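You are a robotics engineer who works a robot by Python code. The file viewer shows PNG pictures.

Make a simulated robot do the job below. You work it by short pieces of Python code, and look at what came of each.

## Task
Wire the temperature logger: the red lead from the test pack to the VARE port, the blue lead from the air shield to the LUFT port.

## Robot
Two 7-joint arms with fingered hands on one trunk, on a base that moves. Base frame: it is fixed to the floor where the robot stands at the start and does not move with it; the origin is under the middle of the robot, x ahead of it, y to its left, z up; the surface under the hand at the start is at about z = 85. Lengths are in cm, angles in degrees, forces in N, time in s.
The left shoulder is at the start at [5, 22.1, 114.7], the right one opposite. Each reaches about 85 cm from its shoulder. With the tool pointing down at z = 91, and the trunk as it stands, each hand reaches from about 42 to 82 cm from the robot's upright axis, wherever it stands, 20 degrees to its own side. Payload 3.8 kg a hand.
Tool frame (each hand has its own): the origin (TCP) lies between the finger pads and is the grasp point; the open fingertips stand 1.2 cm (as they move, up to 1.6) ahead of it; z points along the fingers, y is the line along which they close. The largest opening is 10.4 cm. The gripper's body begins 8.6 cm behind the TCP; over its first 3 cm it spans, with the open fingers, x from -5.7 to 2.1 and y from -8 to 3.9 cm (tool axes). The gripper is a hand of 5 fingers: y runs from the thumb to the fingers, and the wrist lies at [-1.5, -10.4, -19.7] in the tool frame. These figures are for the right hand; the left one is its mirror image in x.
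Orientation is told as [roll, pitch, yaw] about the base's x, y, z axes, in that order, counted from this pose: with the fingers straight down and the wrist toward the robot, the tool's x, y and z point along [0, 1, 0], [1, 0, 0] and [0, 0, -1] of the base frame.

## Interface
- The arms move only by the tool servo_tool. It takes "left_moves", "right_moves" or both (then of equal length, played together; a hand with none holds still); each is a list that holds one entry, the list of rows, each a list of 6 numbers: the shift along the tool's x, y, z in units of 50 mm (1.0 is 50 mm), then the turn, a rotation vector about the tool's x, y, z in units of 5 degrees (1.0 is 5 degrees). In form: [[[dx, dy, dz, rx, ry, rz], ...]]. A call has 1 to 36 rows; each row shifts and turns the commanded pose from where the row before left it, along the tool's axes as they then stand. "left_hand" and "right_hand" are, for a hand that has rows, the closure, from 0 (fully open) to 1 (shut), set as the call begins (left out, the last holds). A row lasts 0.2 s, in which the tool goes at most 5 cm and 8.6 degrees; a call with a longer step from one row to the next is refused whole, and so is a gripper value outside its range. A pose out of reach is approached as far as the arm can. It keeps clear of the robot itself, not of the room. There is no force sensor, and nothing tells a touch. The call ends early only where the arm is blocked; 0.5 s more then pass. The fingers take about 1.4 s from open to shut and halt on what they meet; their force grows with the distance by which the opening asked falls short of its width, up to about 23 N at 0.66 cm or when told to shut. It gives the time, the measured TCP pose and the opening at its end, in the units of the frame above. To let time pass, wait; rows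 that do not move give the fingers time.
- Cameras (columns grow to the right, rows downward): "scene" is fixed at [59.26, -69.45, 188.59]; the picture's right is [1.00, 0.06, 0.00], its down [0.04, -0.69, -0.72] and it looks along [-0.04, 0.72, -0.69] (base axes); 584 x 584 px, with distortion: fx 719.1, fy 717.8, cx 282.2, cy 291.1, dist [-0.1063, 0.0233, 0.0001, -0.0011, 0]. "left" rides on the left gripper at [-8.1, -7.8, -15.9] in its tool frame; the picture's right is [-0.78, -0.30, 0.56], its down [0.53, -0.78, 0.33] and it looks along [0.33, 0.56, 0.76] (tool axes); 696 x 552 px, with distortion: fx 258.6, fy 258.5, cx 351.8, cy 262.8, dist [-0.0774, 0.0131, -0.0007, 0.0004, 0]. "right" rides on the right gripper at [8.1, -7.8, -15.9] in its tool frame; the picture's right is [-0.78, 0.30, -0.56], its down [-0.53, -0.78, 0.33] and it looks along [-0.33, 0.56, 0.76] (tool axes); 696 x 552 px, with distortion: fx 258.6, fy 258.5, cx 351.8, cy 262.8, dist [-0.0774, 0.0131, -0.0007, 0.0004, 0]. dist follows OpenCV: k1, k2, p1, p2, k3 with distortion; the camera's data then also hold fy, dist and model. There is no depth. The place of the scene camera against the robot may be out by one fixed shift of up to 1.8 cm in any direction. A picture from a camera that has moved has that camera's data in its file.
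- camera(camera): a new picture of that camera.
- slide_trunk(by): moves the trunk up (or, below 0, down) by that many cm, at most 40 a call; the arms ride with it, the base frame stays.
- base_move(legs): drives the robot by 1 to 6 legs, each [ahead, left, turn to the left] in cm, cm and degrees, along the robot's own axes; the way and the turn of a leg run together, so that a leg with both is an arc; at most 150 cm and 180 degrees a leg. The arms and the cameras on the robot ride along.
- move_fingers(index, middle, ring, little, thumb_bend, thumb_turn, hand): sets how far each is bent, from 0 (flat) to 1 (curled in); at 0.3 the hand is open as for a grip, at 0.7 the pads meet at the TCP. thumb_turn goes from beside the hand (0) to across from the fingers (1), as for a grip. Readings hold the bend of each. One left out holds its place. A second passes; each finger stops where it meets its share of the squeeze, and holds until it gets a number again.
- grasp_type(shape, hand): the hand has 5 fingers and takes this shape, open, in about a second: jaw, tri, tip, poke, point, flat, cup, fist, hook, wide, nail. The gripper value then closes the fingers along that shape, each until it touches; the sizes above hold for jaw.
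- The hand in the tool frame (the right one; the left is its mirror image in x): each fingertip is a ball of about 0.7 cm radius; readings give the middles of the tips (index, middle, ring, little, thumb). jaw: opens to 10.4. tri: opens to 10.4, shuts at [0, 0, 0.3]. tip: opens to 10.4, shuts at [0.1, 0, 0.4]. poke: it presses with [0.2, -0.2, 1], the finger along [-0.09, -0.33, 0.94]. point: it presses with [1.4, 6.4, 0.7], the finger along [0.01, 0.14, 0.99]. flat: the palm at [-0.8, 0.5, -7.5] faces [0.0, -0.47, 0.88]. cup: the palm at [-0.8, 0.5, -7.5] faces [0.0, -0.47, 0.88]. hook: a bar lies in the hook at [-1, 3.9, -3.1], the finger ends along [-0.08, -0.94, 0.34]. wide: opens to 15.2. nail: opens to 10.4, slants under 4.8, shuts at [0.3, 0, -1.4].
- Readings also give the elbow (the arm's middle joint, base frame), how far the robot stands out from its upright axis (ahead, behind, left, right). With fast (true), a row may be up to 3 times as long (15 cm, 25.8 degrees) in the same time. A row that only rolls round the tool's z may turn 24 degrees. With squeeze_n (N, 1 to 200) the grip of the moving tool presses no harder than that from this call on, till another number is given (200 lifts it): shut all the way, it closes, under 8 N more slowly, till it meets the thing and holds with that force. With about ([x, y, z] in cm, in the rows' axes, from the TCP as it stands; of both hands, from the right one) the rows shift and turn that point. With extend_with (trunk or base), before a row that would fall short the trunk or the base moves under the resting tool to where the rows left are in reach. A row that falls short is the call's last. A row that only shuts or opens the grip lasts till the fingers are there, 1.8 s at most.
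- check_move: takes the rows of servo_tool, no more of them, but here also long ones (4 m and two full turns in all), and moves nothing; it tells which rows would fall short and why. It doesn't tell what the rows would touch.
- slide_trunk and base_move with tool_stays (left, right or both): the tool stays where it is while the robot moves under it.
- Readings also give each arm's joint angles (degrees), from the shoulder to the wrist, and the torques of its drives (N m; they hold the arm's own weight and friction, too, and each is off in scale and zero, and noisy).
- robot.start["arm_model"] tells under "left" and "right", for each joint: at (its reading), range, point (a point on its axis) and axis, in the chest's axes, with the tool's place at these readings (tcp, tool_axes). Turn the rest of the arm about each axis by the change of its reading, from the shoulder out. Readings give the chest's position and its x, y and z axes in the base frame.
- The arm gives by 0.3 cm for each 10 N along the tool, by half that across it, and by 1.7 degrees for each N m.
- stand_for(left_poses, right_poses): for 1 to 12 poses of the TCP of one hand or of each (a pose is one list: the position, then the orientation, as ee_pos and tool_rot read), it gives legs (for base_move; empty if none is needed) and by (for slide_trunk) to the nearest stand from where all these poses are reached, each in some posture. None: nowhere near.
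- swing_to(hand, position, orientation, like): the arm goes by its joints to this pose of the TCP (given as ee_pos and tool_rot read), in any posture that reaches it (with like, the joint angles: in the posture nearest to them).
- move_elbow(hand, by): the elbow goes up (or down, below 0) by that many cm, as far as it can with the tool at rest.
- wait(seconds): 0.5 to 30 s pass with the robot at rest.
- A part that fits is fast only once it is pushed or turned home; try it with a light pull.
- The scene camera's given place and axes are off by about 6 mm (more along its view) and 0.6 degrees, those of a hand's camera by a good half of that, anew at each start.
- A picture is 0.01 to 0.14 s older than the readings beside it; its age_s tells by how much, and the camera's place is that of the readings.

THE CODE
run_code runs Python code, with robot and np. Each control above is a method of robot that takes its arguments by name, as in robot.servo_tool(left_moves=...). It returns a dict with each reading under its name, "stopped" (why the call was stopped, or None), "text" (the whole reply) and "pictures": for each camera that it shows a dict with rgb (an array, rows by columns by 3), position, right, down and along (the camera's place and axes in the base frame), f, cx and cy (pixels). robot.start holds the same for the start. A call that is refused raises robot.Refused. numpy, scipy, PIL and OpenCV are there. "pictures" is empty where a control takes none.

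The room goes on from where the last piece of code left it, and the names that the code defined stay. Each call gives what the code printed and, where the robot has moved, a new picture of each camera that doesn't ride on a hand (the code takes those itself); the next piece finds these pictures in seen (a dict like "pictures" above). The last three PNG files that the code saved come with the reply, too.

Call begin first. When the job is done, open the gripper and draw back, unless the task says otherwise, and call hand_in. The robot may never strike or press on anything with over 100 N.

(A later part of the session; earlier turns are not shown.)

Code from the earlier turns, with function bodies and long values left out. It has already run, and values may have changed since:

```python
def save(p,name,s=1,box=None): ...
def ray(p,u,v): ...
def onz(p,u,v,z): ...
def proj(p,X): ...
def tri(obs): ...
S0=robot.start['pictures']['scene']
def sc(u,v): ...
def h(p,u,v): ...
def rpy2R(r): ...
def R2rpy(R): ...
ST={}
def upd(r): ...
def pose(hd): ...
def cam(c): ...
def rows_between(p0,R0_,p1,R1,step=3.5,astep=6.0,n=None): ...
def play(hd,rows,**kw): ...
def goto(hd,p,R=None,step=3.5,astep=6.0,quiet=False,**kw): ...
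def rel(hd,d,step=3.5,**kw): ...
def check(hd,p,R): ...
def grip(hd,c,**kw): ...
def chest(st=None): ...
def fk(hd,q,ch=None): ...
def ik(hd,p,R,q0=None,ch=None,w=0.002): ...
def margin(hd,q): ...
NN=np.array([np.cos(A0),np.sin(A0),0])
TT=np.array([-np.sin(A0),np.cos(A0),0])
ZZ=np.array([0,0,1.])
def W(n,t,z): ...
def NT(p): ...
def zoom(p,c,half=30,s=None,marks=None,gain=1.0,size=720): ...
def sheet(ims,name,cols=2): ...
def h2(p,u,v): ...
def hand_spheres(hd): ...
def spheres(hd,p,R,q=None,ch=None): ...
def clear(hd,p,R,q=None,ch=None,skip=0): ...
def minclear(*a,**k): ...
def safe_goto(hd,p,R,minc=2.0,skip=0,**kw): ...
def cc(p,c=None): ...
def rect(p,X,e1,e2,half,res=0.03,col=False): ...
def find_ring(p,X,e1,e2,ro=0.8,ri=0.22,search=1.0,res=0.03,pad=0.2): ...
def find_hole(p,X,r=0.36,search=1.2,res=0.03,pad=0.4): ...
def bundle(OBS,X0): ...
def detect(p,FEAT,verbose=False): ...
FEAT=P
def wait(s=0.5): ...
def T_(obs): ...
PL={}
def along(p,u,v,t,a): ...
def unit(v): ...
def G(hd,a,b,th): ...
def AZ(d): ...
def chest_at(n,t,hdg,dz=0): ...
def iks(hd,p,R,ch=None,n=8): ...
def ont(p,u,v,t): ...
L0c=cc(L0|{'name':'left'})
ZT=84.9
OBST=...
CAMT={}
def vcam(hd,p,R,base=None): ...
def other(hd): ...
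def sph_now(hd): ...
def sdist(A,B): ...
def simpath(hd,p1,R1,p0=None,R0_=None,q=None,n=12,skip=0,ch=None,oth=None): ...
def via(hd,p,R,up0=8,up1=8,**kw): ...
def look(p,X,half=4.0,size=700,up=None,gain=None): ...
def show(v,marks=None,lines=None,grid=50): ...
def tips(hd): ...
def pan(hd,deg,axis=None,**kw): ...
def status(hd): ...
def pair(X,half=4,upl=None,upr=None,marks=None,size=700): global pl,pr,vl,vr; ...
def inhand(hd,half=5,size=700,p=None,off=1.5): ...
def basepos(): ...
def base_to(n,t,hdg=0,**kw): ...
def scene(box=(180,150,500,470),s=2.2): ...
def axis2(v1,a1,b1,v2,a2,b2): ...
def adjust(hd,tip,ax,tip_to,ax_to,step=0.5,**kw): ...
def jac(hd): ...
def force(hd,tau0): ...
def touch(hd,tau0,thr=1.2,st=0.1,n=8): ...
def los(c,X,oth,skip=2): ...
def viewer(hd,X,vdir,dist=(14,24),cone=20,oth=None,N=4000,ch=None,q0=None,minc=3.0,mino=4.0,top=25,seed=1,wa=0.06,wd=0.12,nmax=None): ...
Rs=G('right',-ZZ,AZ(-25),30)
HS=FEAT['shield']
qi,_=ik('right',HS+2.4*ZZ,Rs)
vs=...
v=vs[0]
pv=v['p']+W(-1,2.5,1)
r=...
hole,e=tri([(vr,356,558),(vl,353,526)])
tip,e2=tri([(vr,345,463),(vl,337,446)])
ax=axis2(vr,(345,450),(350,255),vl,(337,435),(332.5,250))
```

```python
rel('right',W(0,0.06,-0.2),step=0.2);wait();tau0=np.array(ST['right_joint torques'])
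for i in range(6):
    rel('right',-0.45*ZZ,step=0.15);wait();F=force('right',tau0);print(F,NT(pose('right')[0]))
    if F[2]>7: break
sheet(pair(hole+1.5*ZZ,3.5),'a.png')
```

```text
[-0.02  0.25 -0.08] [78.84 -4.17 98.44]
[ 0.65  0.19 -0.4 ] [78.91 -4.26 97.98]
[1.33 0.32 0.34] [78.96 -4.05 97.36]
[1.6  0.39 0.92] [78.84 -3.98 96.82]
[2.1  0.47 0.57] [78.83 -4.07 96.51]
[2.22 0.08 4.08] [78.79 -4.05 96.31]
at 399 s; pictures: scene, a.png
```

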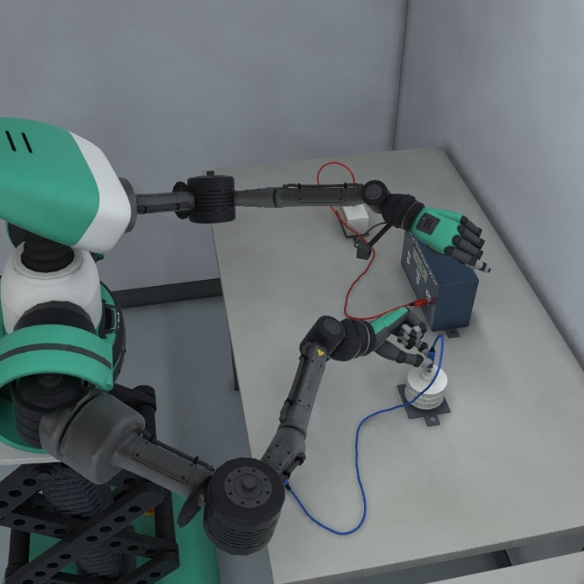

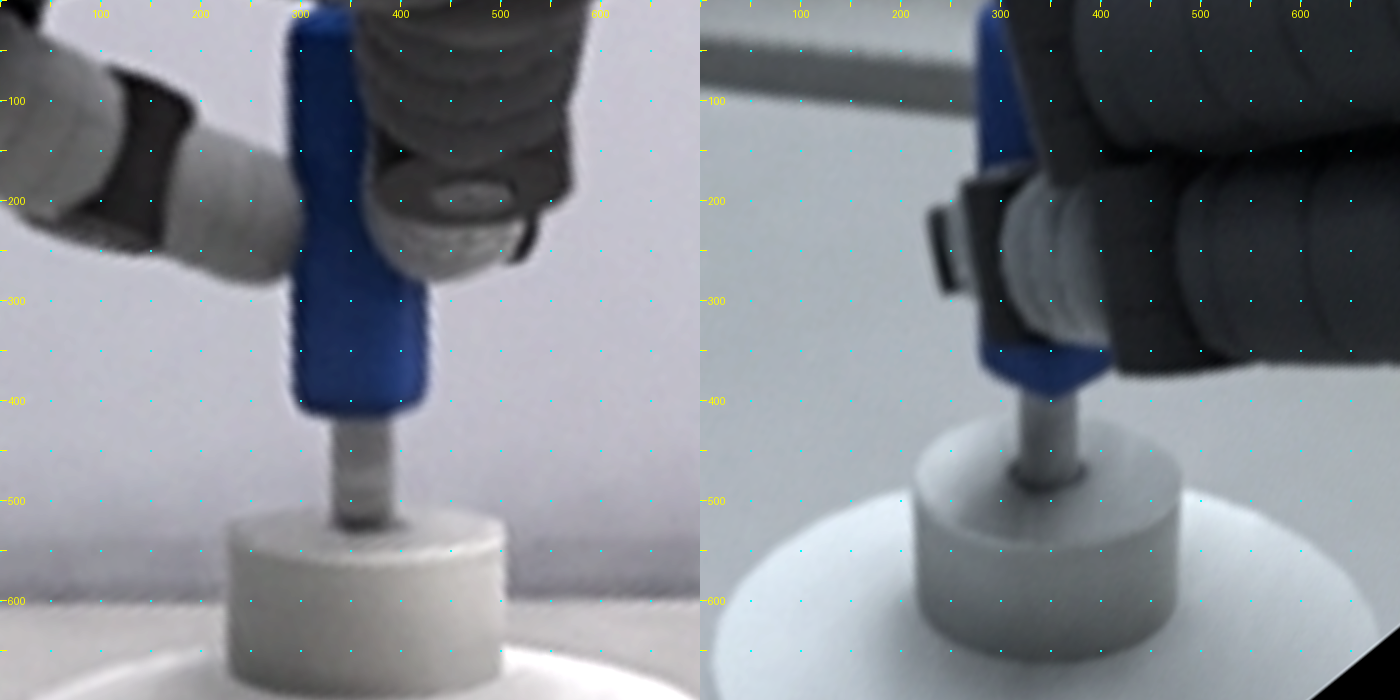

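```python
for i in range(11):
    rel('right',-0.25*ZZ+(0.04*NN if i<3 else 0),step=0.12);wait();F=force('right',tau0);print(F,NT(pose('right')[0]))
    if F[2]>10.5: break
sheet(pair(hole+1.5*ZZ,3.5),'a.png')
```

```text
[0.5  0.18 3.99] [78.99 -4.1  96.04]
[ 1.61 -0.19  5.11] [78.95 -4.06 96.07]
[ 0.87 -0.27  3.78] [78.84 -4.14 95.66]
[ 0.86 -0.51  4.3 ] [78.78 -4.12 95.43]
[ 1.88 -0.18  6.37] [78.9  -4.04 95.27]
[-0.09 -0.68  8.41] [78.92 -4.02 95.24]
[ 0.74 -1.3  11.97] [78.94 -4.05 95.14]
at 409 s; pictures: scene, a.png
```

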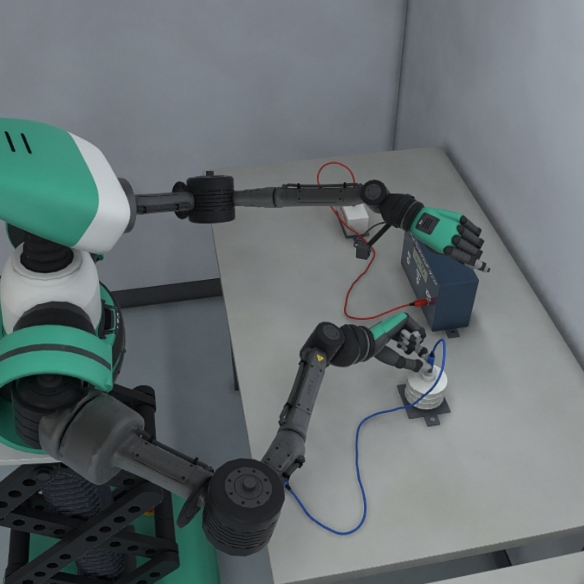

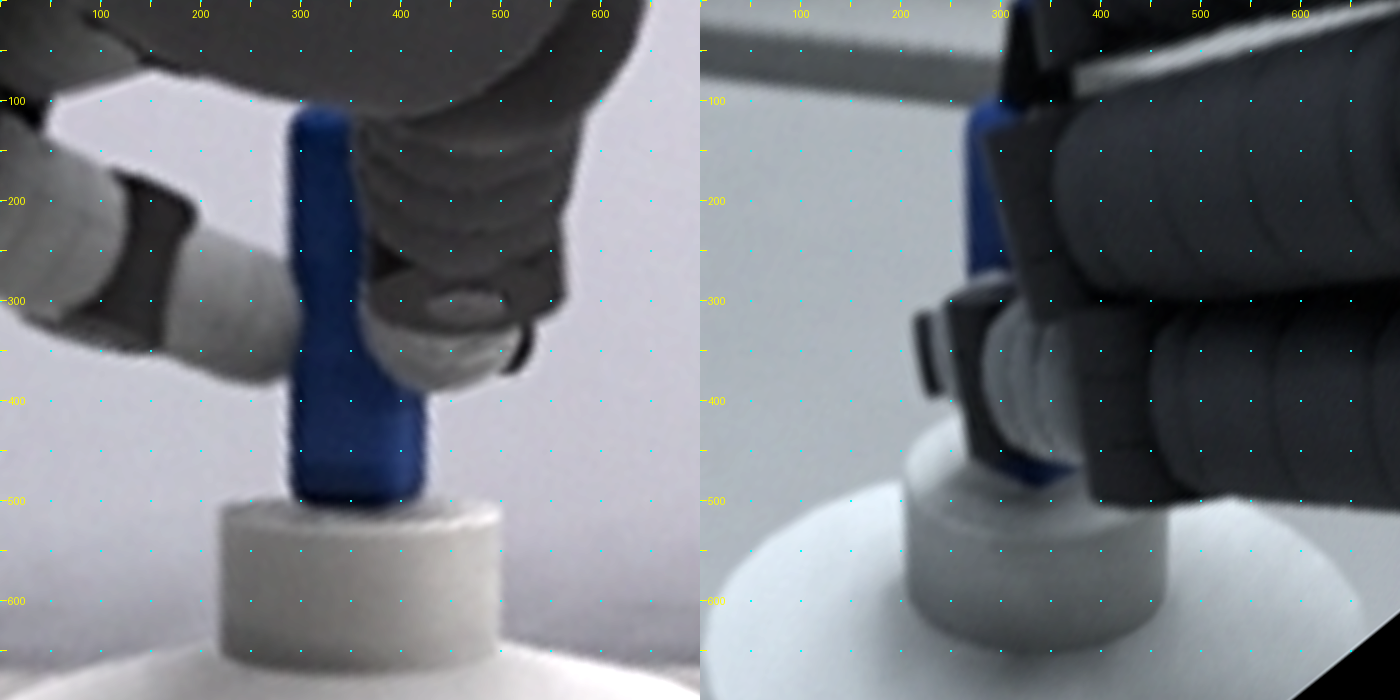

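```python
ims=[show(look(cam('right'),hole+0.3*ZZ,1.8,500))]
for i in range(2):
    rel('right',-0.2*ZZ,step=0.1);wait(1);F=force('right',tau0);print(F,NT(pose('right')[0]))
    ims.append(show(look(cam('right'),hole+0.3*ZZ,1.8,500)))
    if F[2]>16: break
for i in range(14):
    rel('right',0.15*ZZ,step=0.1);wait();F=force('right',tau0);print(F,NT(pose('right')[0]))
    if F[2]<3.5: break
ims.append(show(look(cam('right'),hole+0.3*ZZ,1.8,500)))
sheet(ims,'a.png')
```

```text
[ 0.3  -1.21 13.78] [78.93 -4.05 95.1 ]
[ 1.07 -1.3  15.  ] [78.9  -4.2  94.88]
[ 0.87 -1.24 13.16] [78.9  -4.2  94.89]
[ 0.14 -1.21 11.56] [78.91 -4.21 94.92]
[ 0.44 -0.76  8.4 ] [78.93 -4.21 94.97]
[ 0.11 -0.57  6.9 ] [79.01 -4.14 94.91]
[-0.67 -0.73  4.24] [79.02 -4.14 94.96]
[-0.65 -0.44  2.51] [79.03 -4.16 94.96]
at 419 s; pictures: scene, a.png
```

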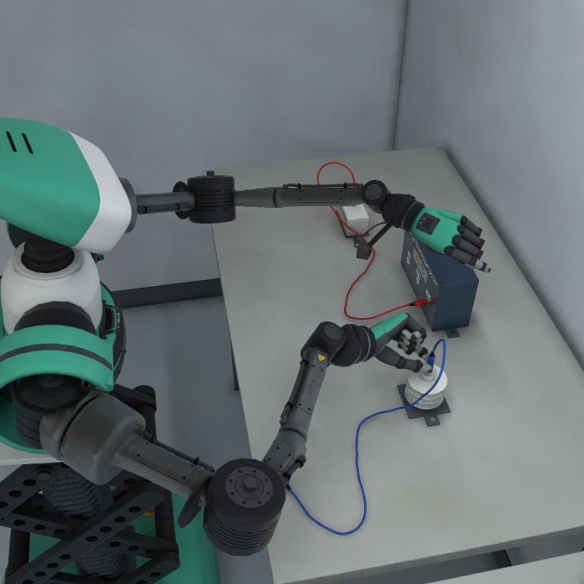

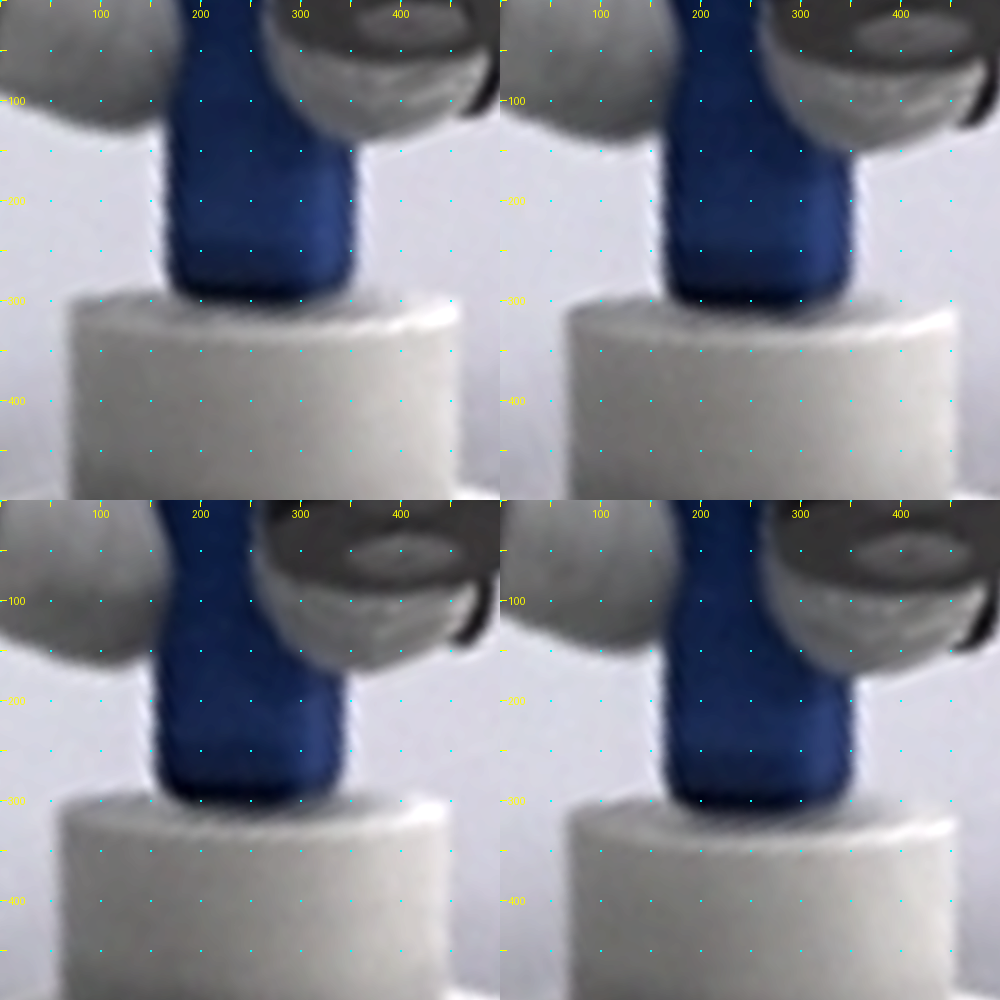

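```python
grip('right',0.68);wait();status('right')
p,R=pose('right')
goto('right',p-4*AZ(-25)+1.0*ZZ,R,step=0.7);wait()
ims=pair(hole+2.5*ZZ,5,size=600)
p,R=pose('left');safe_goto('left',p+W(-6,8,10),R)
p,R=pose('right');goto('right',p-4*AZ(-25)+5*ZZ,R,step=1.0)
sheet(ims,'a.png')
```

```text
[79.01 -4.03 94.88] [-62.3, 0.7, 78.2] w 3.2 [0.02, 2.37, 0.41] [0.01, -2.52, 0.32] [15.3, 0.42, 9.54, 0.99, -0.71, 0.09, 0.08]
right at [74.05 14.98 95.78] [-62.3, 0.6, 78.2] err [ 0.15 -0.08 -0.1 ] 0.1 q [85.9, 42.0, -89.2, 113.0, 12.8, -57.8, 6.5] w 3.2
left at [ 79.25  35.36 115.12] [49.0, -31.5, -72.3] err [-0.18  0.14  0.24] 0.1 q [85.4, 42.4, -57.2, 79.0, 107.6, -33.5, -70.9] w 3.03
right at [ 69.92  15.73 100.99] [-62.3, 0.6, 78.2] err [-0.21 -0.07  0.22] 0.1 q [90.8, 41.6, -86.8, 120.8, 19.2, -66.8, 5.4] w 3.2
at 427 s; pictures: scene, a.png
```

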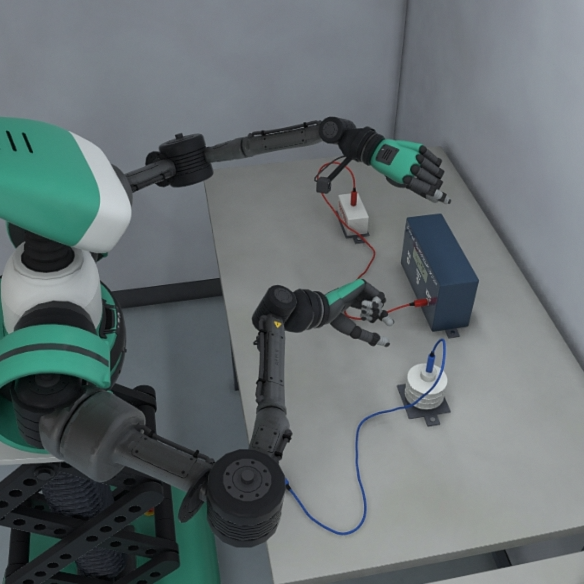

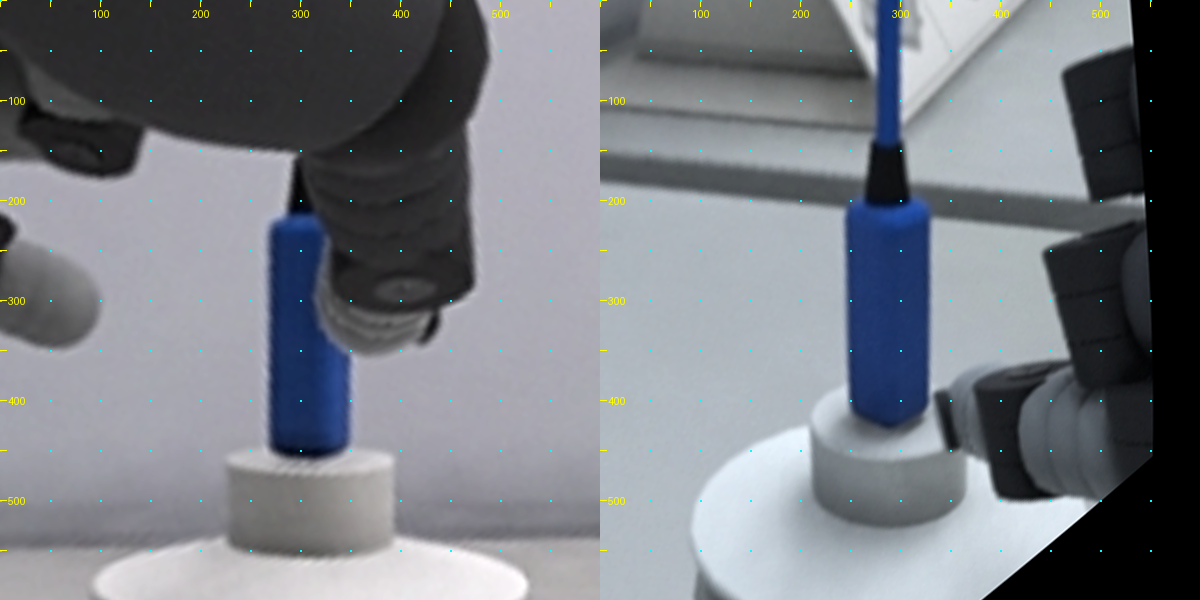

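```python
print('wall',NT(onz(S0,130,313,0)),NT(onz(S0,220,297,0)),NT(onz(*h(L0c,545,660),0)),NT(onz(*h(L0c,622,826),0)))
OBST['wallL']=([-100,122,0],[200,200,250]);OBST['blueloop']=([72,-16,ZT],[82,-3,106])
Ri=G('right',AZ(0),-ZZ,27);pi_=FEAT['LUFT']-1.6*NN+0.4*ZZ
Rj=G('right',AZ(114),-ZZ,30);pj=W(51,-17,86.3)
for b in [(14,20,0),(14,28,0),(14,35,0),(15,42,0),(15,48,0)]:
    ch=chest_at(*b);q,e=ik('right',pj,Rj,[70,40,-70,90,80,-60,20],ch)
    q2,e2=ik('right',pi_,Ri,[78,27,-70,67,23,-94,134],ch)
    print(b,q.round(0),round(e,2),q2.round(0),round(e2,2),minclear('right',pi_,Ri,q2,ch,skip=9))
safe_goto('left',W(64,32,118),rpy2R([0,-20,13.3-10]))
print(ST['stands out'])
```

```text
wall [ 18.64 112.25  -0.  ] [ 52.5  114.96  -0.  ] [ 57.86 120.69   0.  ] [  8.32 122.15   0.  ]
(14, 20, 0) [ 79. 103. -95. 108. 138. -47. -38.] 0.0 [ 90. -20. -90.  22.  40. -87. 143.] 2.5 ('logger', (2.9, 9))
(14, 28, 0) [ 79. 101. -94.  92. 145. -58. -49.] 0.0 [ 86. -16. -72.  21.  22. -91. 136.] 0.01 ('logger', (2.9, 9))
(14, 35, 0) [ 72.  96. -88.  74. 150. -69. -57.] 0.0 [ 82.   3. -72.  46.  22. -97. 136.] 0.0 ('logger', (2.9, 9))
(15, 42, 0) [ 57.  88. -73.  50. 151. -82. -65.] 0.0 [ 79.  17. -71.  61.  24. -99. 135.] 0.0 ('logger', (2.9, 9))
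(15, 48, 0) [  64.   68.  -44.   11.  115. -100.  -74.] 1.07 [ 78.  26. -70.  66.  25. -96. 132.] 0.0 ('logger', (2.9, 9))
left at [ 54.92  46.04 118.33] [0.3, -20.0, 3.1] err [-0.    0.18  0.33] 0.3 q [102.8, 80.0, -59.3, 121.2, 78.8, -71.0, 33.2] w 3.03
[59.9, 39.0, 57.5, 45.0]
at 429 s; pictures: scene
```

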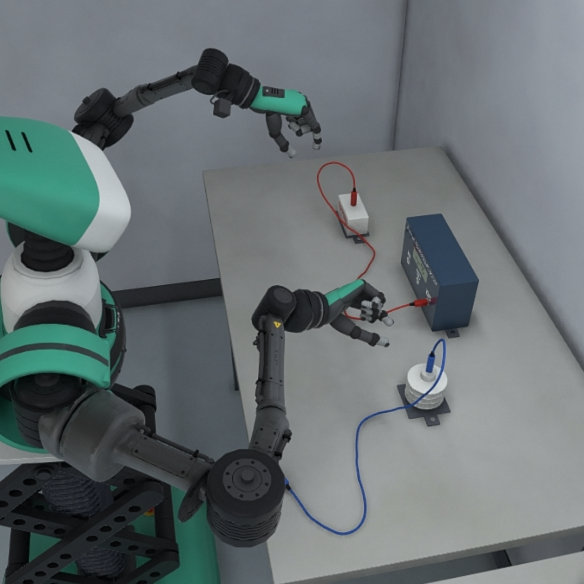

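```python
OBST['wallL']=([-100,112,0],[200,200,250])
r=safe_goto('right',W(63,-18,108),G('right',AZ(100),-ZZ,30))
if r:
    base_to(15,38);print(ST['stands out'],NT(ST['left_elbow']))
    q1,e,w=simpath('right',pj+8*ZZ,Rj);print(q1.round(0),e,w,NT(fk('right',q1)[2][3]))
    pm=W(62,2,94);Rm=G('right',AZ(65),-ZZ,30)
    q2,e,w=simpath('right',pm,Rm,pj+8*ZZ,Rj,q1);print(q2.round(0),e,w,NT(fk('right',q2)[2][3]))
    q3,e,w=simpath('right',pi_+W(-5,0,3),Ri,pm,Rm,q2);print(q3.round(0),e,w,NT(fk('right',q3)[2][3]))
```

```text
NOT MOVED 0.0 ('blueloop', (0.3, 0)) every row is in reach
right fingertips at the last pose, as now bent (base frame): [[67.6, -1.9, 107.6], [66.3, -6.0, 111.7], [66.8, -7.9, 111.5], [67.2, -9.1, 111.5], [63.1, -3.9, 107.7]]
at 429 s; pictures: scene
```

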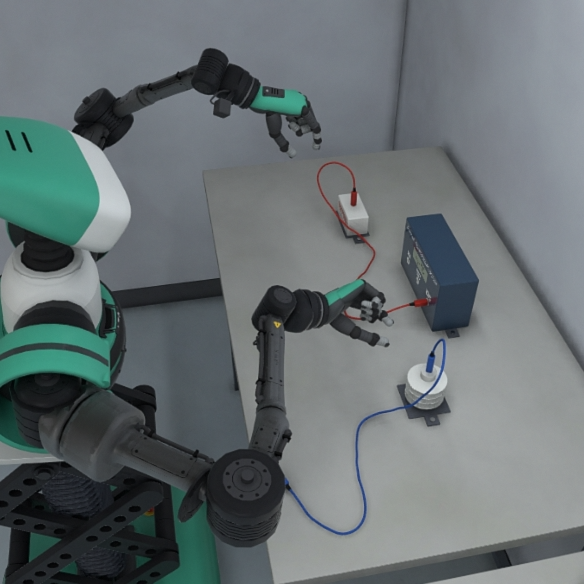

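```python
p,R=pose('right');goto('right',p+W(-5,0,8),R,step=1.5)
r=safe_goto('right',W(62,-14,112),G('right',AZ(100),-ZZ,30))
if r:
    base_to(15,38);print(ST['stands out'],NT(ST['left_elbow']))
    q1,e,w=simpath('right',pj+8*ZZ,Rj);print(q1.round(0),e,w,NT(fk('right',q1)[2][3]))
    pm=W(62,2,94);Rm=G('right',AZ(65),-ZZ,30)
    q2,e,w=simpath('right',pm,Rm,pj+8*ZZ,Rj,q1);print(q2.round(0),e,w,NT(fk('right',q2)[2][3]))
    q3,e,w=simpath('right',pi_+W(-5,0,3),Ri,pm,Rm,q2);print(q3.round(0),e,w,NT(fk('right',q3)[2][3]))
```

```text
right at [ 65.19  14.5  109.02] [-62.3, 0.6, 78.3] err [ 0.07 -0.15  0.02] 0.1 q [98.9, 43.3, -80.3, 129.9, 31.9, -76.6, 3.0] w 3.2
right at [ 63.62   0.85 111.99] [30.2, 0.3, 23.0] err [ 0.06  0.21 -0.01] 0.5 q [84.6, 72.8, -49.8, 115.8, 98.4, -69.9, 44.5] w 3.2
base [15.33 36.36  0.1 ] L [ 65.1   64.32 118.13] R [ 62.81  18.35 111.86]
[53.4, 38.8, 57.5, 56.6] [ 27.57  87.35 116.28]
[ 74. 100. -77.  74. 144. -79. -49.] 0.0 ('table', (8.3, 0)) [ 18.3  -14.37 115.77]
[ 55. 104. -59. 126.  70. -32.  73.] 0.0 ('blueloop', (5.8, 4)) [ 17.66 -14.03 118.62]
[  79.   17.  -68.   75.   23. -112.  139.] 0.0 ('redjack', (1.8, 0)) [ 47.56   8.94 105.51]
at 438 s; pictures: scene
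```

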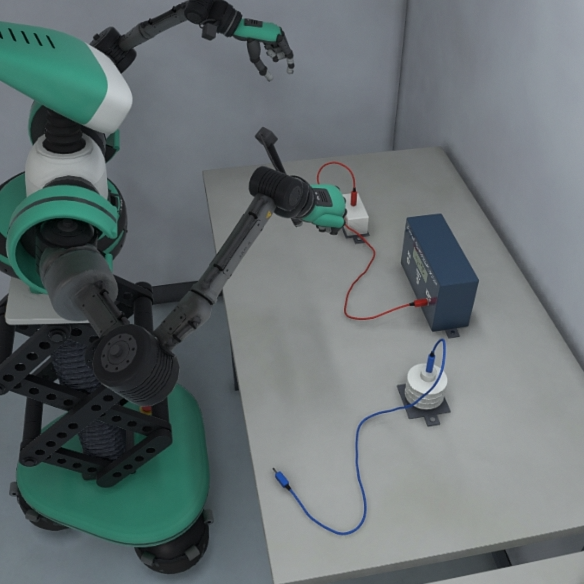

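```python
grip('right',0.73)
t,j=PL['bj'];a=unit((t-j)*[1,1,0]);Rj=G('right',a,-ZZ,30);pj=t-3.4*a;pj[2]=86.3
r=safe_goto('right',pj+10*ZZ,Rj)
if r:
    goto('right',pj+1.5*ZZ,Rj,step=1.2);wait();status('right')
    pr=cam('right');J1=look(pr,(t+j)/2,4,up=-a);show(J1,[t,j]).save('a.png')
```

```text
right at [53.63 -5.03 96.15] [29.9, -0.4, 37.6] err [-0.18  0.03 -0.15] 0.4 q [68.5, 100.7, -70.1, 73.6, 144.9, -80.7, -48.3] w 2.84
right at [53.89 -5.01 88.11] [29.8, 0.4, 37.2] err [0.08 0.05 0.31] 0.5 q [63.8, 96.5, -77.8, 70.4, 149.7, -73.2, -57.3] w 2.84
[ 51.28 -17.27  88.1 ] [29.8, 0.5, 37.2] w 2.84 [0.06, 1.95, 0.48] [-0.03, -2.24, 0.35] [6.01, 9.01, 8.08, -1.53, 0.84, -0.28, 0.01]
at 445 s; pictures: scene, a.png
```

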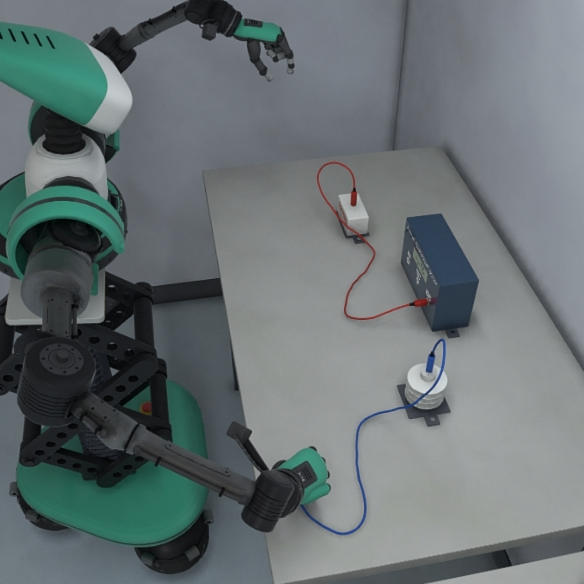

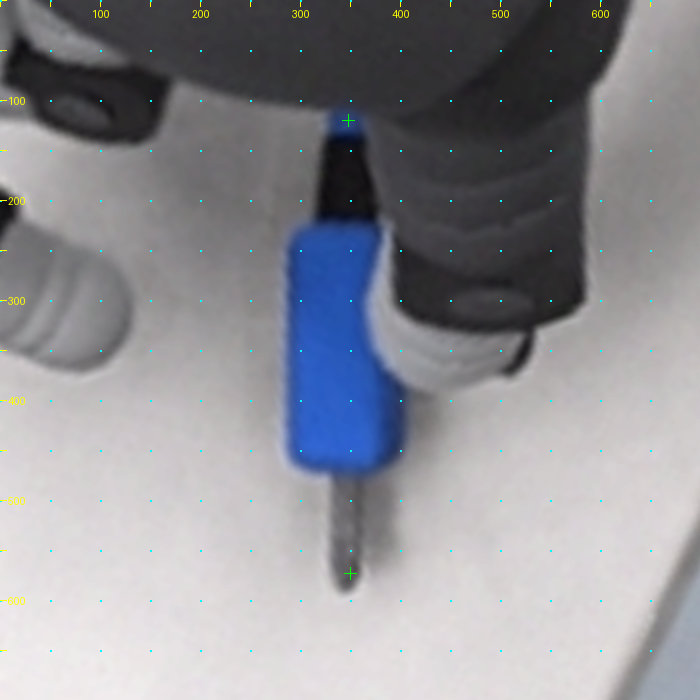

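```python
c=onz(J1,346,347,85.55);t=onz(J1,346,591,85.55);j=onz(J1,347,135,85.55);a=unit(t-j);print(NT(c),np.degrees(np.arctan2(a@TT,a@NN)))
Rj=G('right',a,-ZZ,34);pj=c-0.62*a;pj[2]=86.65
goto('right',pj+0.8*ZZ,Rj,step=0.5,astep=2);goto('right',pj,Rj,step=0.3);wait()
tau0=np.array(ST['right_joint torques'])
touch('right',tau0,n=9)
pr=cam('right');J1=look(pr,c,4,up=-a);show(J1,[c,t]).save('a.png')
```

```text
[ 50.89 -16.61  85.55] 114.04604509838987
right at [53.72 -4.96 87.49] [34.1, -0.4, 37.6] err [-0.01 -0.01  0.04] 0.5 q [63.0, 93.1, -78.8, 64.7, 153.0, -77.5, -58.8] w 2.84
right at [53.85 -4.93 86.65] [34.0, 0.4, 37.1] err [0.12 0.02 0.  ] 0.5 q [62.5, 92.7, -79.1, 64.5, 152.9, -76.6, -58.7] w 2.84
[-0.01 -0.16  0.33] [ 51.31 -17.3   86.53] 2.84
[-0.17  0.19  0.2 ] [ 51.19 -17.25  86.29] 2.84
[-0.07  0.01  0.59] [ 51.09 -17.27  86.2 ] 2.82
[1.03 0.39 1.07] [ 51.22 -17.17  86.18] 2.84
[-0.47 -0.24  2.6 ] [ 51.24 -17.21  86.15] 2.87
at 452 s; pictures: scene, a.png
```

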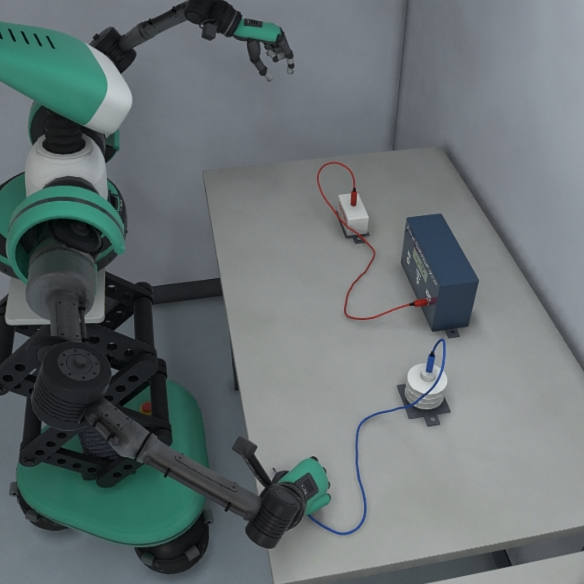

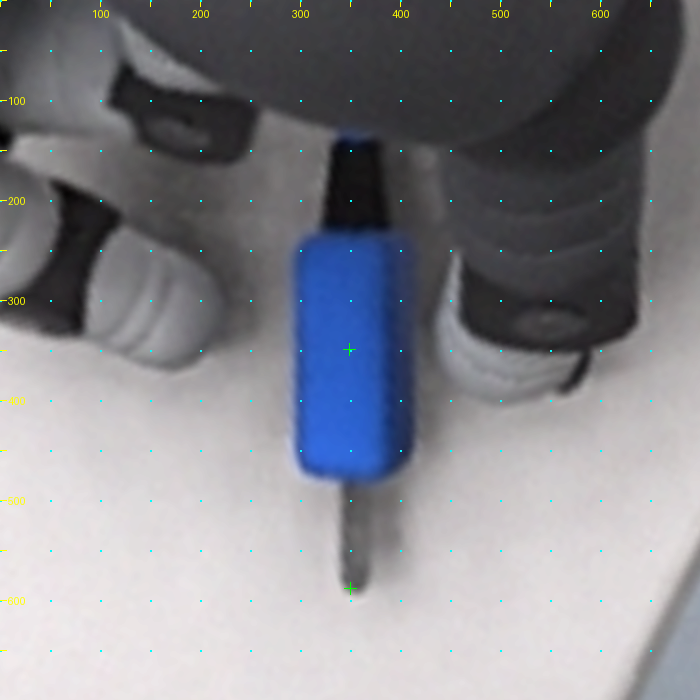

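```python
grip('right',1.0,squeeze_n=10);wait();status('right')
H0=inhand('right',4,off=0.8)
rel('right',1.5*ZZ+0.5*NN,step=0.5);wait(1);status('right')
grip('right',1.0,squeeze_n=18);wait(1);status('right')
H1=inhand('right',4,off=0.8)
sheet([show(H0),show(H1)],'a.png')
```

```text
[ 51.2  -17.21  86.17] [33.9, 0.5, 37.1] w 0.66 [0.16, 0.89, 0.52] [0.1, -1.53, 0.33] [5.79, 9.0, 6.48, -1.64, 0.48, -0.23, 0.01]
[ 51.8  -17.28  87.56] [34.0, 0.3, 37.2] w 0.9 [0.2, 0.9, 0.41] [0.08, -1.37, 0.18] [6.66, 9.76, 7.39, -1.57, 0.9, -0.32, 0.05]
[ 51.8  -17.28  87.56] [34.0, 0.3, 37.1] w 1.04 [0.2, 0.79, 0.42] [0.08, -1.37, 0.18] [6.58, 9.71, 7.58, -1.54, 0.87, -0.31, -0.01]
at 457 s; pictures: scene, a.png
```

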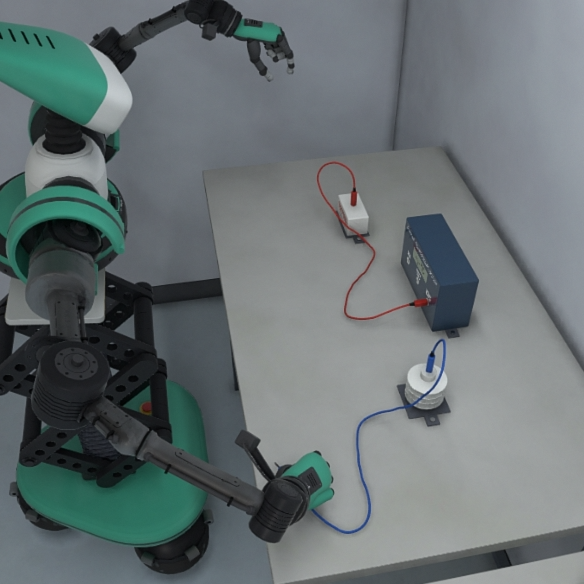

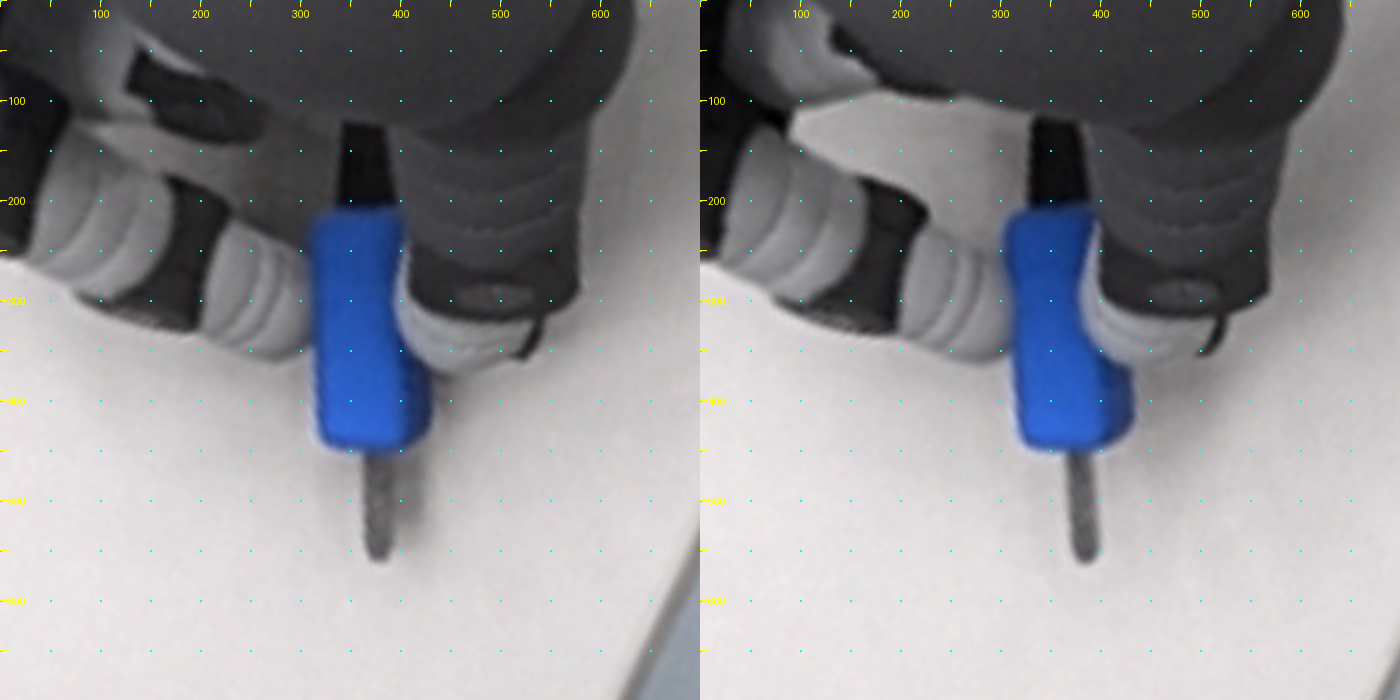

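```python
rel('right',W(1,1,4),step=0.8)
r=safe_goto('right',W(59,-6,94),G('right',AZ(95),-ZZ,34),step=1.2,astep=3);a1=scene((230,260,500,550),2.2)
base_to(15,44.5)
print(simpath('right',W(68,12,95),G('right',AZ(55),-ZZ,34)))
r=safe_goto('right',W(68,12,95),G('right',AZ(55),-ZZ,34),step=1.2,astep=3);print(NT(ST['right_elbow']))
wait();a2=scene((230,260,500,550),2.2)
sheet([a1,a2,show(inhand('right',4,600,off=0.8))],'a.png')
print(simpath('right',W(78,22.7,93),G('right',AZ(0),-ZZ,30)))
```

```text
right at [58.75  7.72 94.12] [33.9, -0.3, 18.4] err [-0.05 -0.01  0.12] 0.3 q [68.9, 102.0, -73.1, 98.4, 139.3, -48.2, -19.1] w 1.05
base [14.86 45.22 -0.2 ] L [ 64.79  72.04 118.31] R [58.79  1.88 93.94]
(array([ 61.57,  89.73, -59.39, 121.05,  54.78, -44.89,  92.67]), 0.0, ('redjack', (5.3, 0)))
right at [63.17 27.4  95.03] [34.0, 0.2, -21.7] err [-0.25  0.08  0.03] 0.2 q [57.2, 90.3, -55.1, 121.4, 55.4, -44.6, 92.5] w 1.05
[ 22.39  -6.27 113.98]
(array([  72.5 ,   31.37,  -63.27,   89.62,   20.15, -110.2 ,  137.2 ]), 0.0, ('redjack', (2.1, 0)))
at 468 s; pictures: scene, a.png
```

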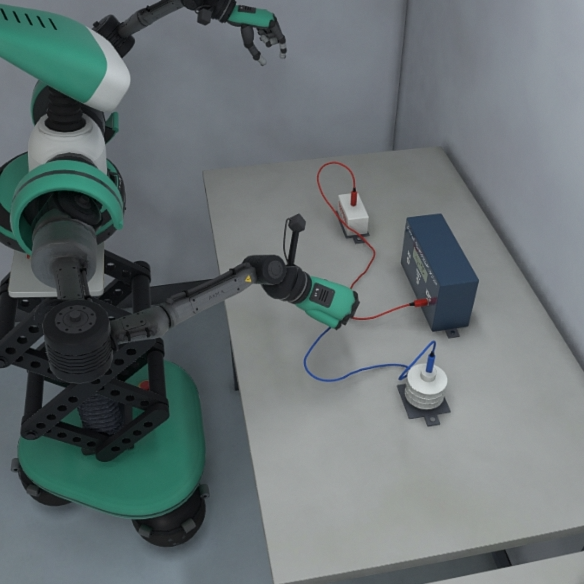

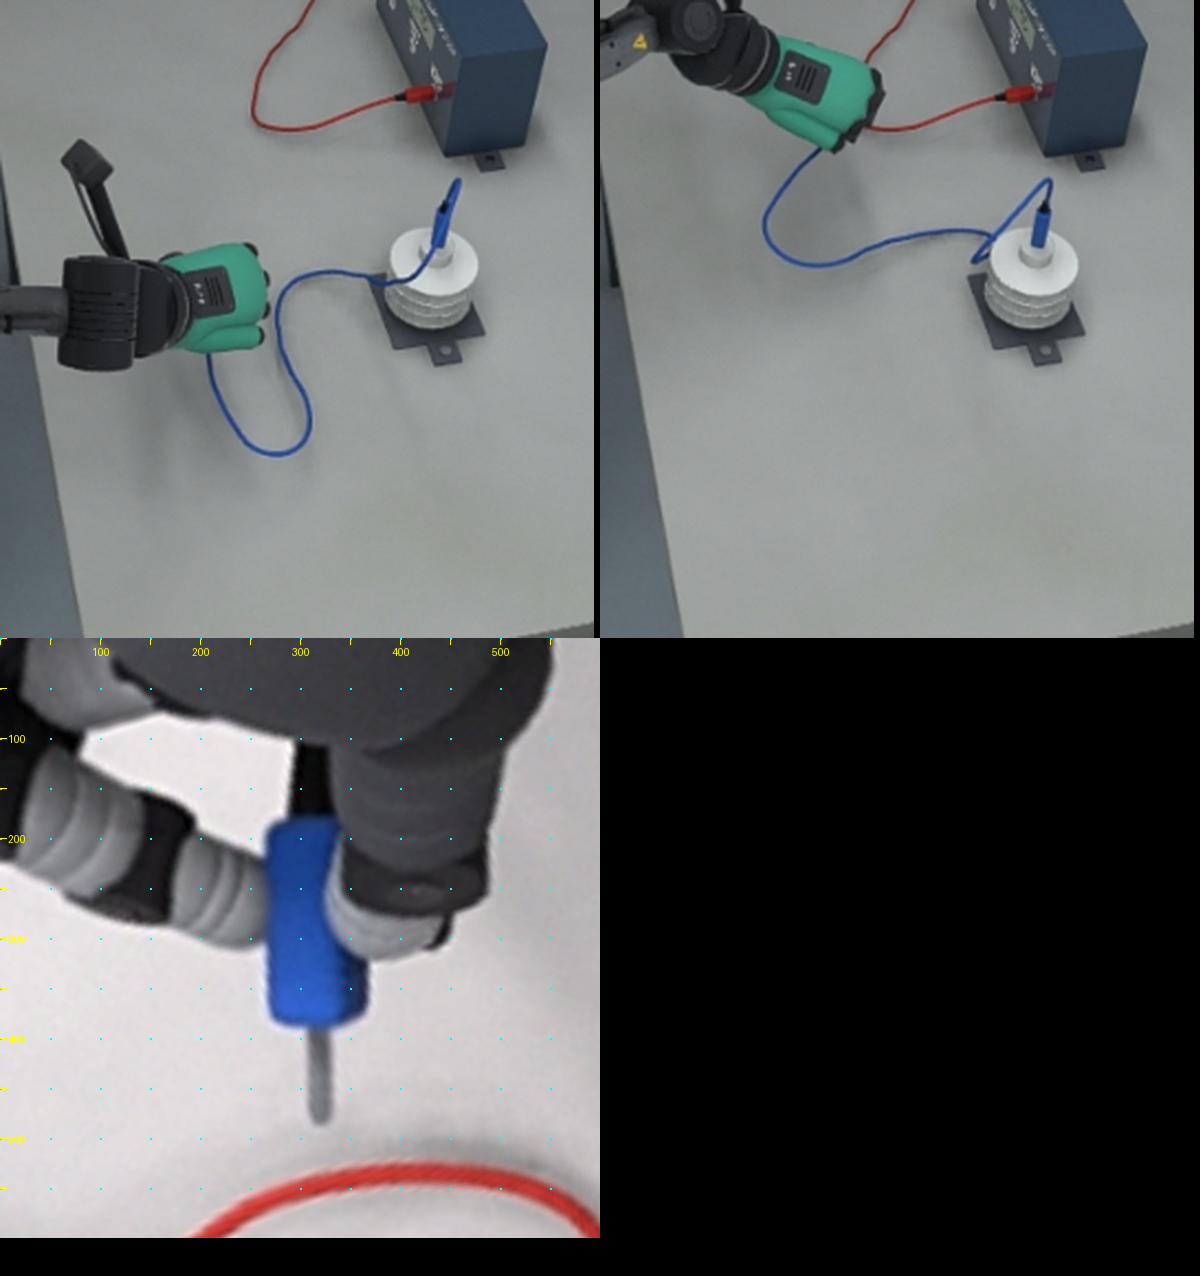

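```python
r=safe_goto('right',W(73,20,95),G('right',AZ(20),-ZZ,32),step=1.0,astep=3);print(NT(ST['right_elbow']))
r=upd(robot.move_elbow(hand='right',by=6));print(NT(ST['right_elbow']),ST['right_joint angles'])
r=safe_goto('right',W(79,22.7,91.5),G('right',AZ(0),-ZZ,30),step=1.0,astep=3,minc=1.0);print(NT(ST['right_elbow']))
wait();pr=cam('right');save(pr,'a.png',1.5);detect(pr,FEAT,True);
```

```text
right at [66.6  36.24 94.98] [31.9, 0.1, -56.6] err [ 0.16 -0.02 -0.02] 0.2 q [65.2, 52.3, -57.3, 114.2, 26.0, -97.9, 126.2] w 0.83
[ 37.37   1.09 104.25]
[ 37.74  -0.22 111.13] [86.9, 56.9, -82.6, 114.1, 36.0, -91.5, 136.7]
right at [71.68 40.3  91.39] [30.4, -0.2, -76.8] err [ 0.02  0.03 -0.11] 0.5 q [85.9, 33.6, -84.0, 86.4, 34.9, -102.2, 148.2] w 0.86
[ 44.87   9.11 108.92]
   DOR 0.97 [-0.16  0.44]
   LUFT 0.96 [-0.01  0.56]
   VARE 0.32 [0.08 0.53]
   shield 0.55 [ 0.09 -0.54]
at 475 s; pictures: scene, a.png
```

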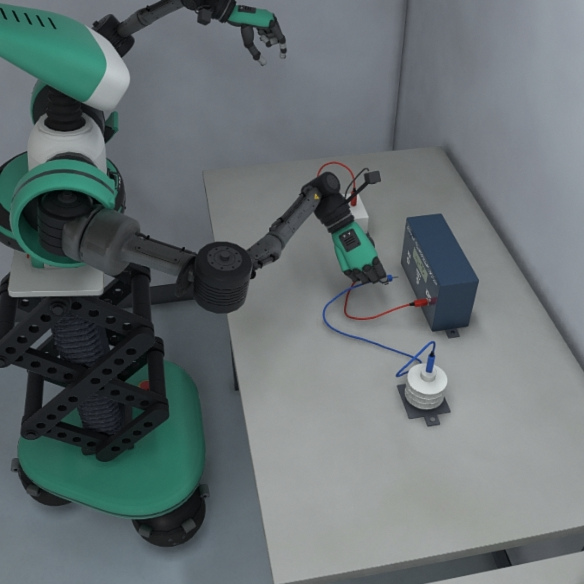

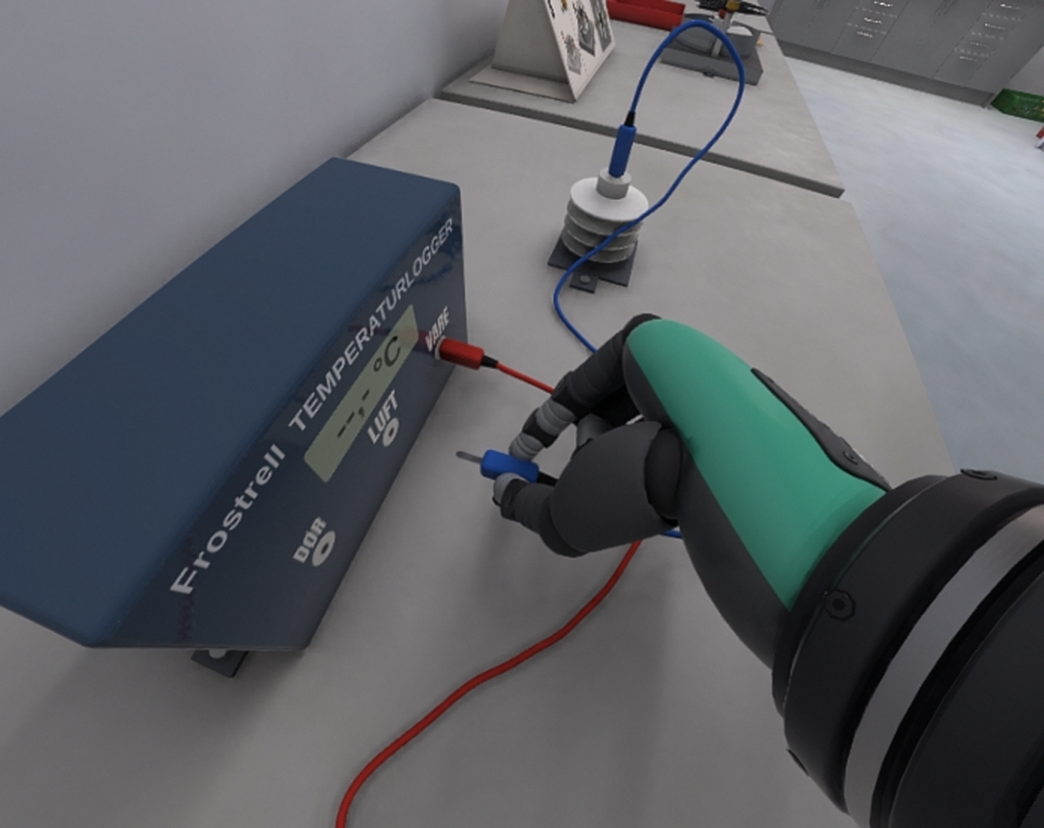

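```python
OBST['redloop']=([71,48,ZT],[81,63,105]);OBST['redlow']=([73,38,ZT],[82,48,92])
Rn=pose('right')[1];qi,_=ik('right',pi_,Rn)
vs=viewer('left',FEAT['LUFT']-0.7*NN,W(0.5,-0.82,-0.27),oth=[sph_now('right'),spheres('right',pi_,Rn,qi)],N=90000,dist=(20,46),minc=3,mino=3.0,top=150,cone=24,nmax=0.18,wd=0.1,wa=0.03)
print(ST['left_joint angles'])
```

```text
242 cands
0 D 33.0 dir [ 0.64 -0.76 -0.15] (594, 453) turn 165 [63.16 28.58 92.64] [  66.   22.  -67.   94.   95.  -52. -150.] ('redloop', (3.4, 14)) oth 3.4
1 D 33.9 dir [ 0.63 -0.77 -0.07] (539, 411) turn 156 [65.1  29.61 92.59] [  61.   25.  -65.   96.   94.  -43. -151.] ('redcable', (3.6, 4)) oth 4.6
2 D 34.0 dir [ 0.82 -0.57 -0.05] (460, 419) turn 132 [66.42 24.77 90.96] [  99.   14. -112.   95.   28.  -11.  -30.] ('redcable', (3.2, 14)) oth 3.5
3 D 34.3 dir [ 0.65 -0.76 -0.06] (620, 124) turn 177 [59.94 30.7  97.58] [ 53.  35. -74. 107. 145. -13. 106.] ('redcable', (3.2, 14)) oth 4.9
4 D 34.7 dir [ 0.7  -0.69 -0.17] (627, 401) turn 169 [60.96 27.45 93.77] [  77.   26.  -83.  105.   84.  -36. -138.] ('table', (5.1, 4)) oth 4.8
5 D 34.6 dir [ 0.69 -0.72 -0.06] (605, 365) turn 168 [62.   28.34 92.61] [  74.   30.  -87.  105.   84.  -21. -147.] ('table', (3.0, 4)) oth 5.9
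[103.2, 80.0, -59.8, 121.1, 78.9, -71.0, 33.1]
at 475 s; pictures: none, as the robot has not moved
```

```python
def viewer2(hd,X,oth,N=120000,seed=2,minc=4,mino=4):
    rg=np.random.default_rng(seed);c,M=CAMT[hd];cand=[];c0=cam_dir
    for i in range(N):
        az=np.radians(rg.uniform(8,45));el=np.radians(rg.uniform(3,33));D=rg.uniform(22,46)
        d=W(np.sin(az)*np.cos(el),-np.cos(az)*np.cos(el),-np.sin(el))
        u,v=rg.uniform(60,640),rg.uniform(50,490)
        if not(u<300 or v<170): continue
        if hd=='left': u=703-u
        rr=unit([(u-351.8)/240,(v-262.8)/240,1]);r=M@rr
        e1=unit(np.cross(r,[1,0,0]));f1=unit(np.cross(d,ZZ));f2=np.cross(d,f1);th=rg.uniform(-np.pi,np.pi);g1=np.cos(th)*f1+np.sin(th)*f2
        R=np.stack([d,g1,np.cross(d,g1)],1)@np.stack([r,e1,np.cross(r,e1)],0)
        p=X-D*d-R@c
        S=spheres(hd,p,R)
        if (S[0][:,2]-S[1]).min()<ZT+minc+1: continue
        if min(sdist(S,o) for o in oth)<mino: continue
        if minclear(hd,p,R)[1][0]<minc: continue
        if not los(X-D*d,X,oth[-1]): continue
        cand.append((D*rr[2]**1.2+0.25*np.degrees(el)-0.1*np.degrees(az),p,R,D,d,(round(u),round(v))))
    cand.sort(key=lambda x:x[0]);print(len(cand));out=[]
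    for s,p,R,D,d,uv in cand[:150]:
        for q0 in([80,40,-70,90,80,-60,-60],[80,40,-70,90,80,-60,60],[90,40,-90,90,-30,60,-60],[90,40,-90,90,-30,60,60]):
            q,e=ik(hd,p,R,q0)
            if e>0.15 or margin(hd,q).min()<10 or abs(q[5])<22: continue
            S=spheres(hd,p,R,q);mc=minclear(hd,p,R,q);so=min(sdist(S,o) for o in oth)
            if mc[1][0]<minc-0.5 or so<mino: continue
            out.append(dict(p=p,R=R,q=q));print(len(out)-1,'s %.1f D %.1f'%(s,D),NT(d),uv,'cam',NT(X-D*d),'tcp',NT(p),q.round(0),mc,'oth %.1f'%so);break
        if len(out)>=8: break
    return out
cam_dir=None
vs=viewer2('left',FEAT['LUFT']-0.7*NN,[sph_now('right'),spheres('right',pi_,Rn,qi)])
```

```text
104
0 s 18.2 D 40.6 [ 0.62 -0.78 -0.09] (619, 483) cam [60.63 54.54 93.27] tcp [57.44 35.57 94.21] [  51.   34.  -54.  108.  105.  -59. -158.] ('table', (5.6, 14)) oth 8.2
1 s 18.7 D 39.3 [ 0.58 -0.8  -0.15] (615, 484) cam [62.87 54.15 95.48] tcp [59.18 35.27 96.15] [  55.   30.  -52.  102.  108.  -67. -154.] ('redloop', (4.2, 13)) oth 5.6
2 s 18.9 D 34.9 [ 0.63 -0.77 -0.11] (610, 346) cam [63.73 49.67 93.27] tcp [62.11 30.57 94.95] [ 77.  34. -86. 105. -65.  25.   6.] ('redloop', (4.3, 14)) oth 4.5
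3 s 20.0 D 43.9 [ 0.68 -0.73 -0.08] (604, 479) cam [55.8  54.68 93.21] tcp [ 56.73  36.76 100.19] [  35.   30.  -36.  113.  113.  -58. -146.] ('table', (5.1, 14)) oth 6.2
4 s 20.4 D 43.6 [ 0.61 -0.78 -0.15] (620, 486) cam [58.94 56.61 96.13] tcp [ 58.29  38.45 102.47] [  42.   28.  -34.  106.  118.  -68. -143.] ('redloop', (4.8, 13)) oth 4.5
5 s 20.9 D 43.1 [ 0.53 -0.84 -0.14] (622, 52) cam [62.87 58.84 95.6 ] tcp [54.34 41.87 98.74] [  80.   58. -101.  116.    4.   33. -115.] ('redloop', (4.8, 14)) oth 11.4
6 s 21.3 D 35.7 [ 0.66 -0.73 -0.21] (611, 259) cam [62.23 48.65 97.05] tcp [60.7  29.48 96.37] [  66.   33.  -75.  112. -107.   32.   24.] ('redcable', (5.3, 4)) oth 4.0
7 s 21.4 D 45.3 [ 0.6  -0.79 -0.11] (621, 465) cam [58.38 58.64 94.38] tcp [ 58.1   41.09 102.27] [  34.   28.  -27.  108.  120.  -70. -148.] ('redloop', (5.5, 13)) oth 6.4
at 475 s; pictures: none, as the robot has not moved
```

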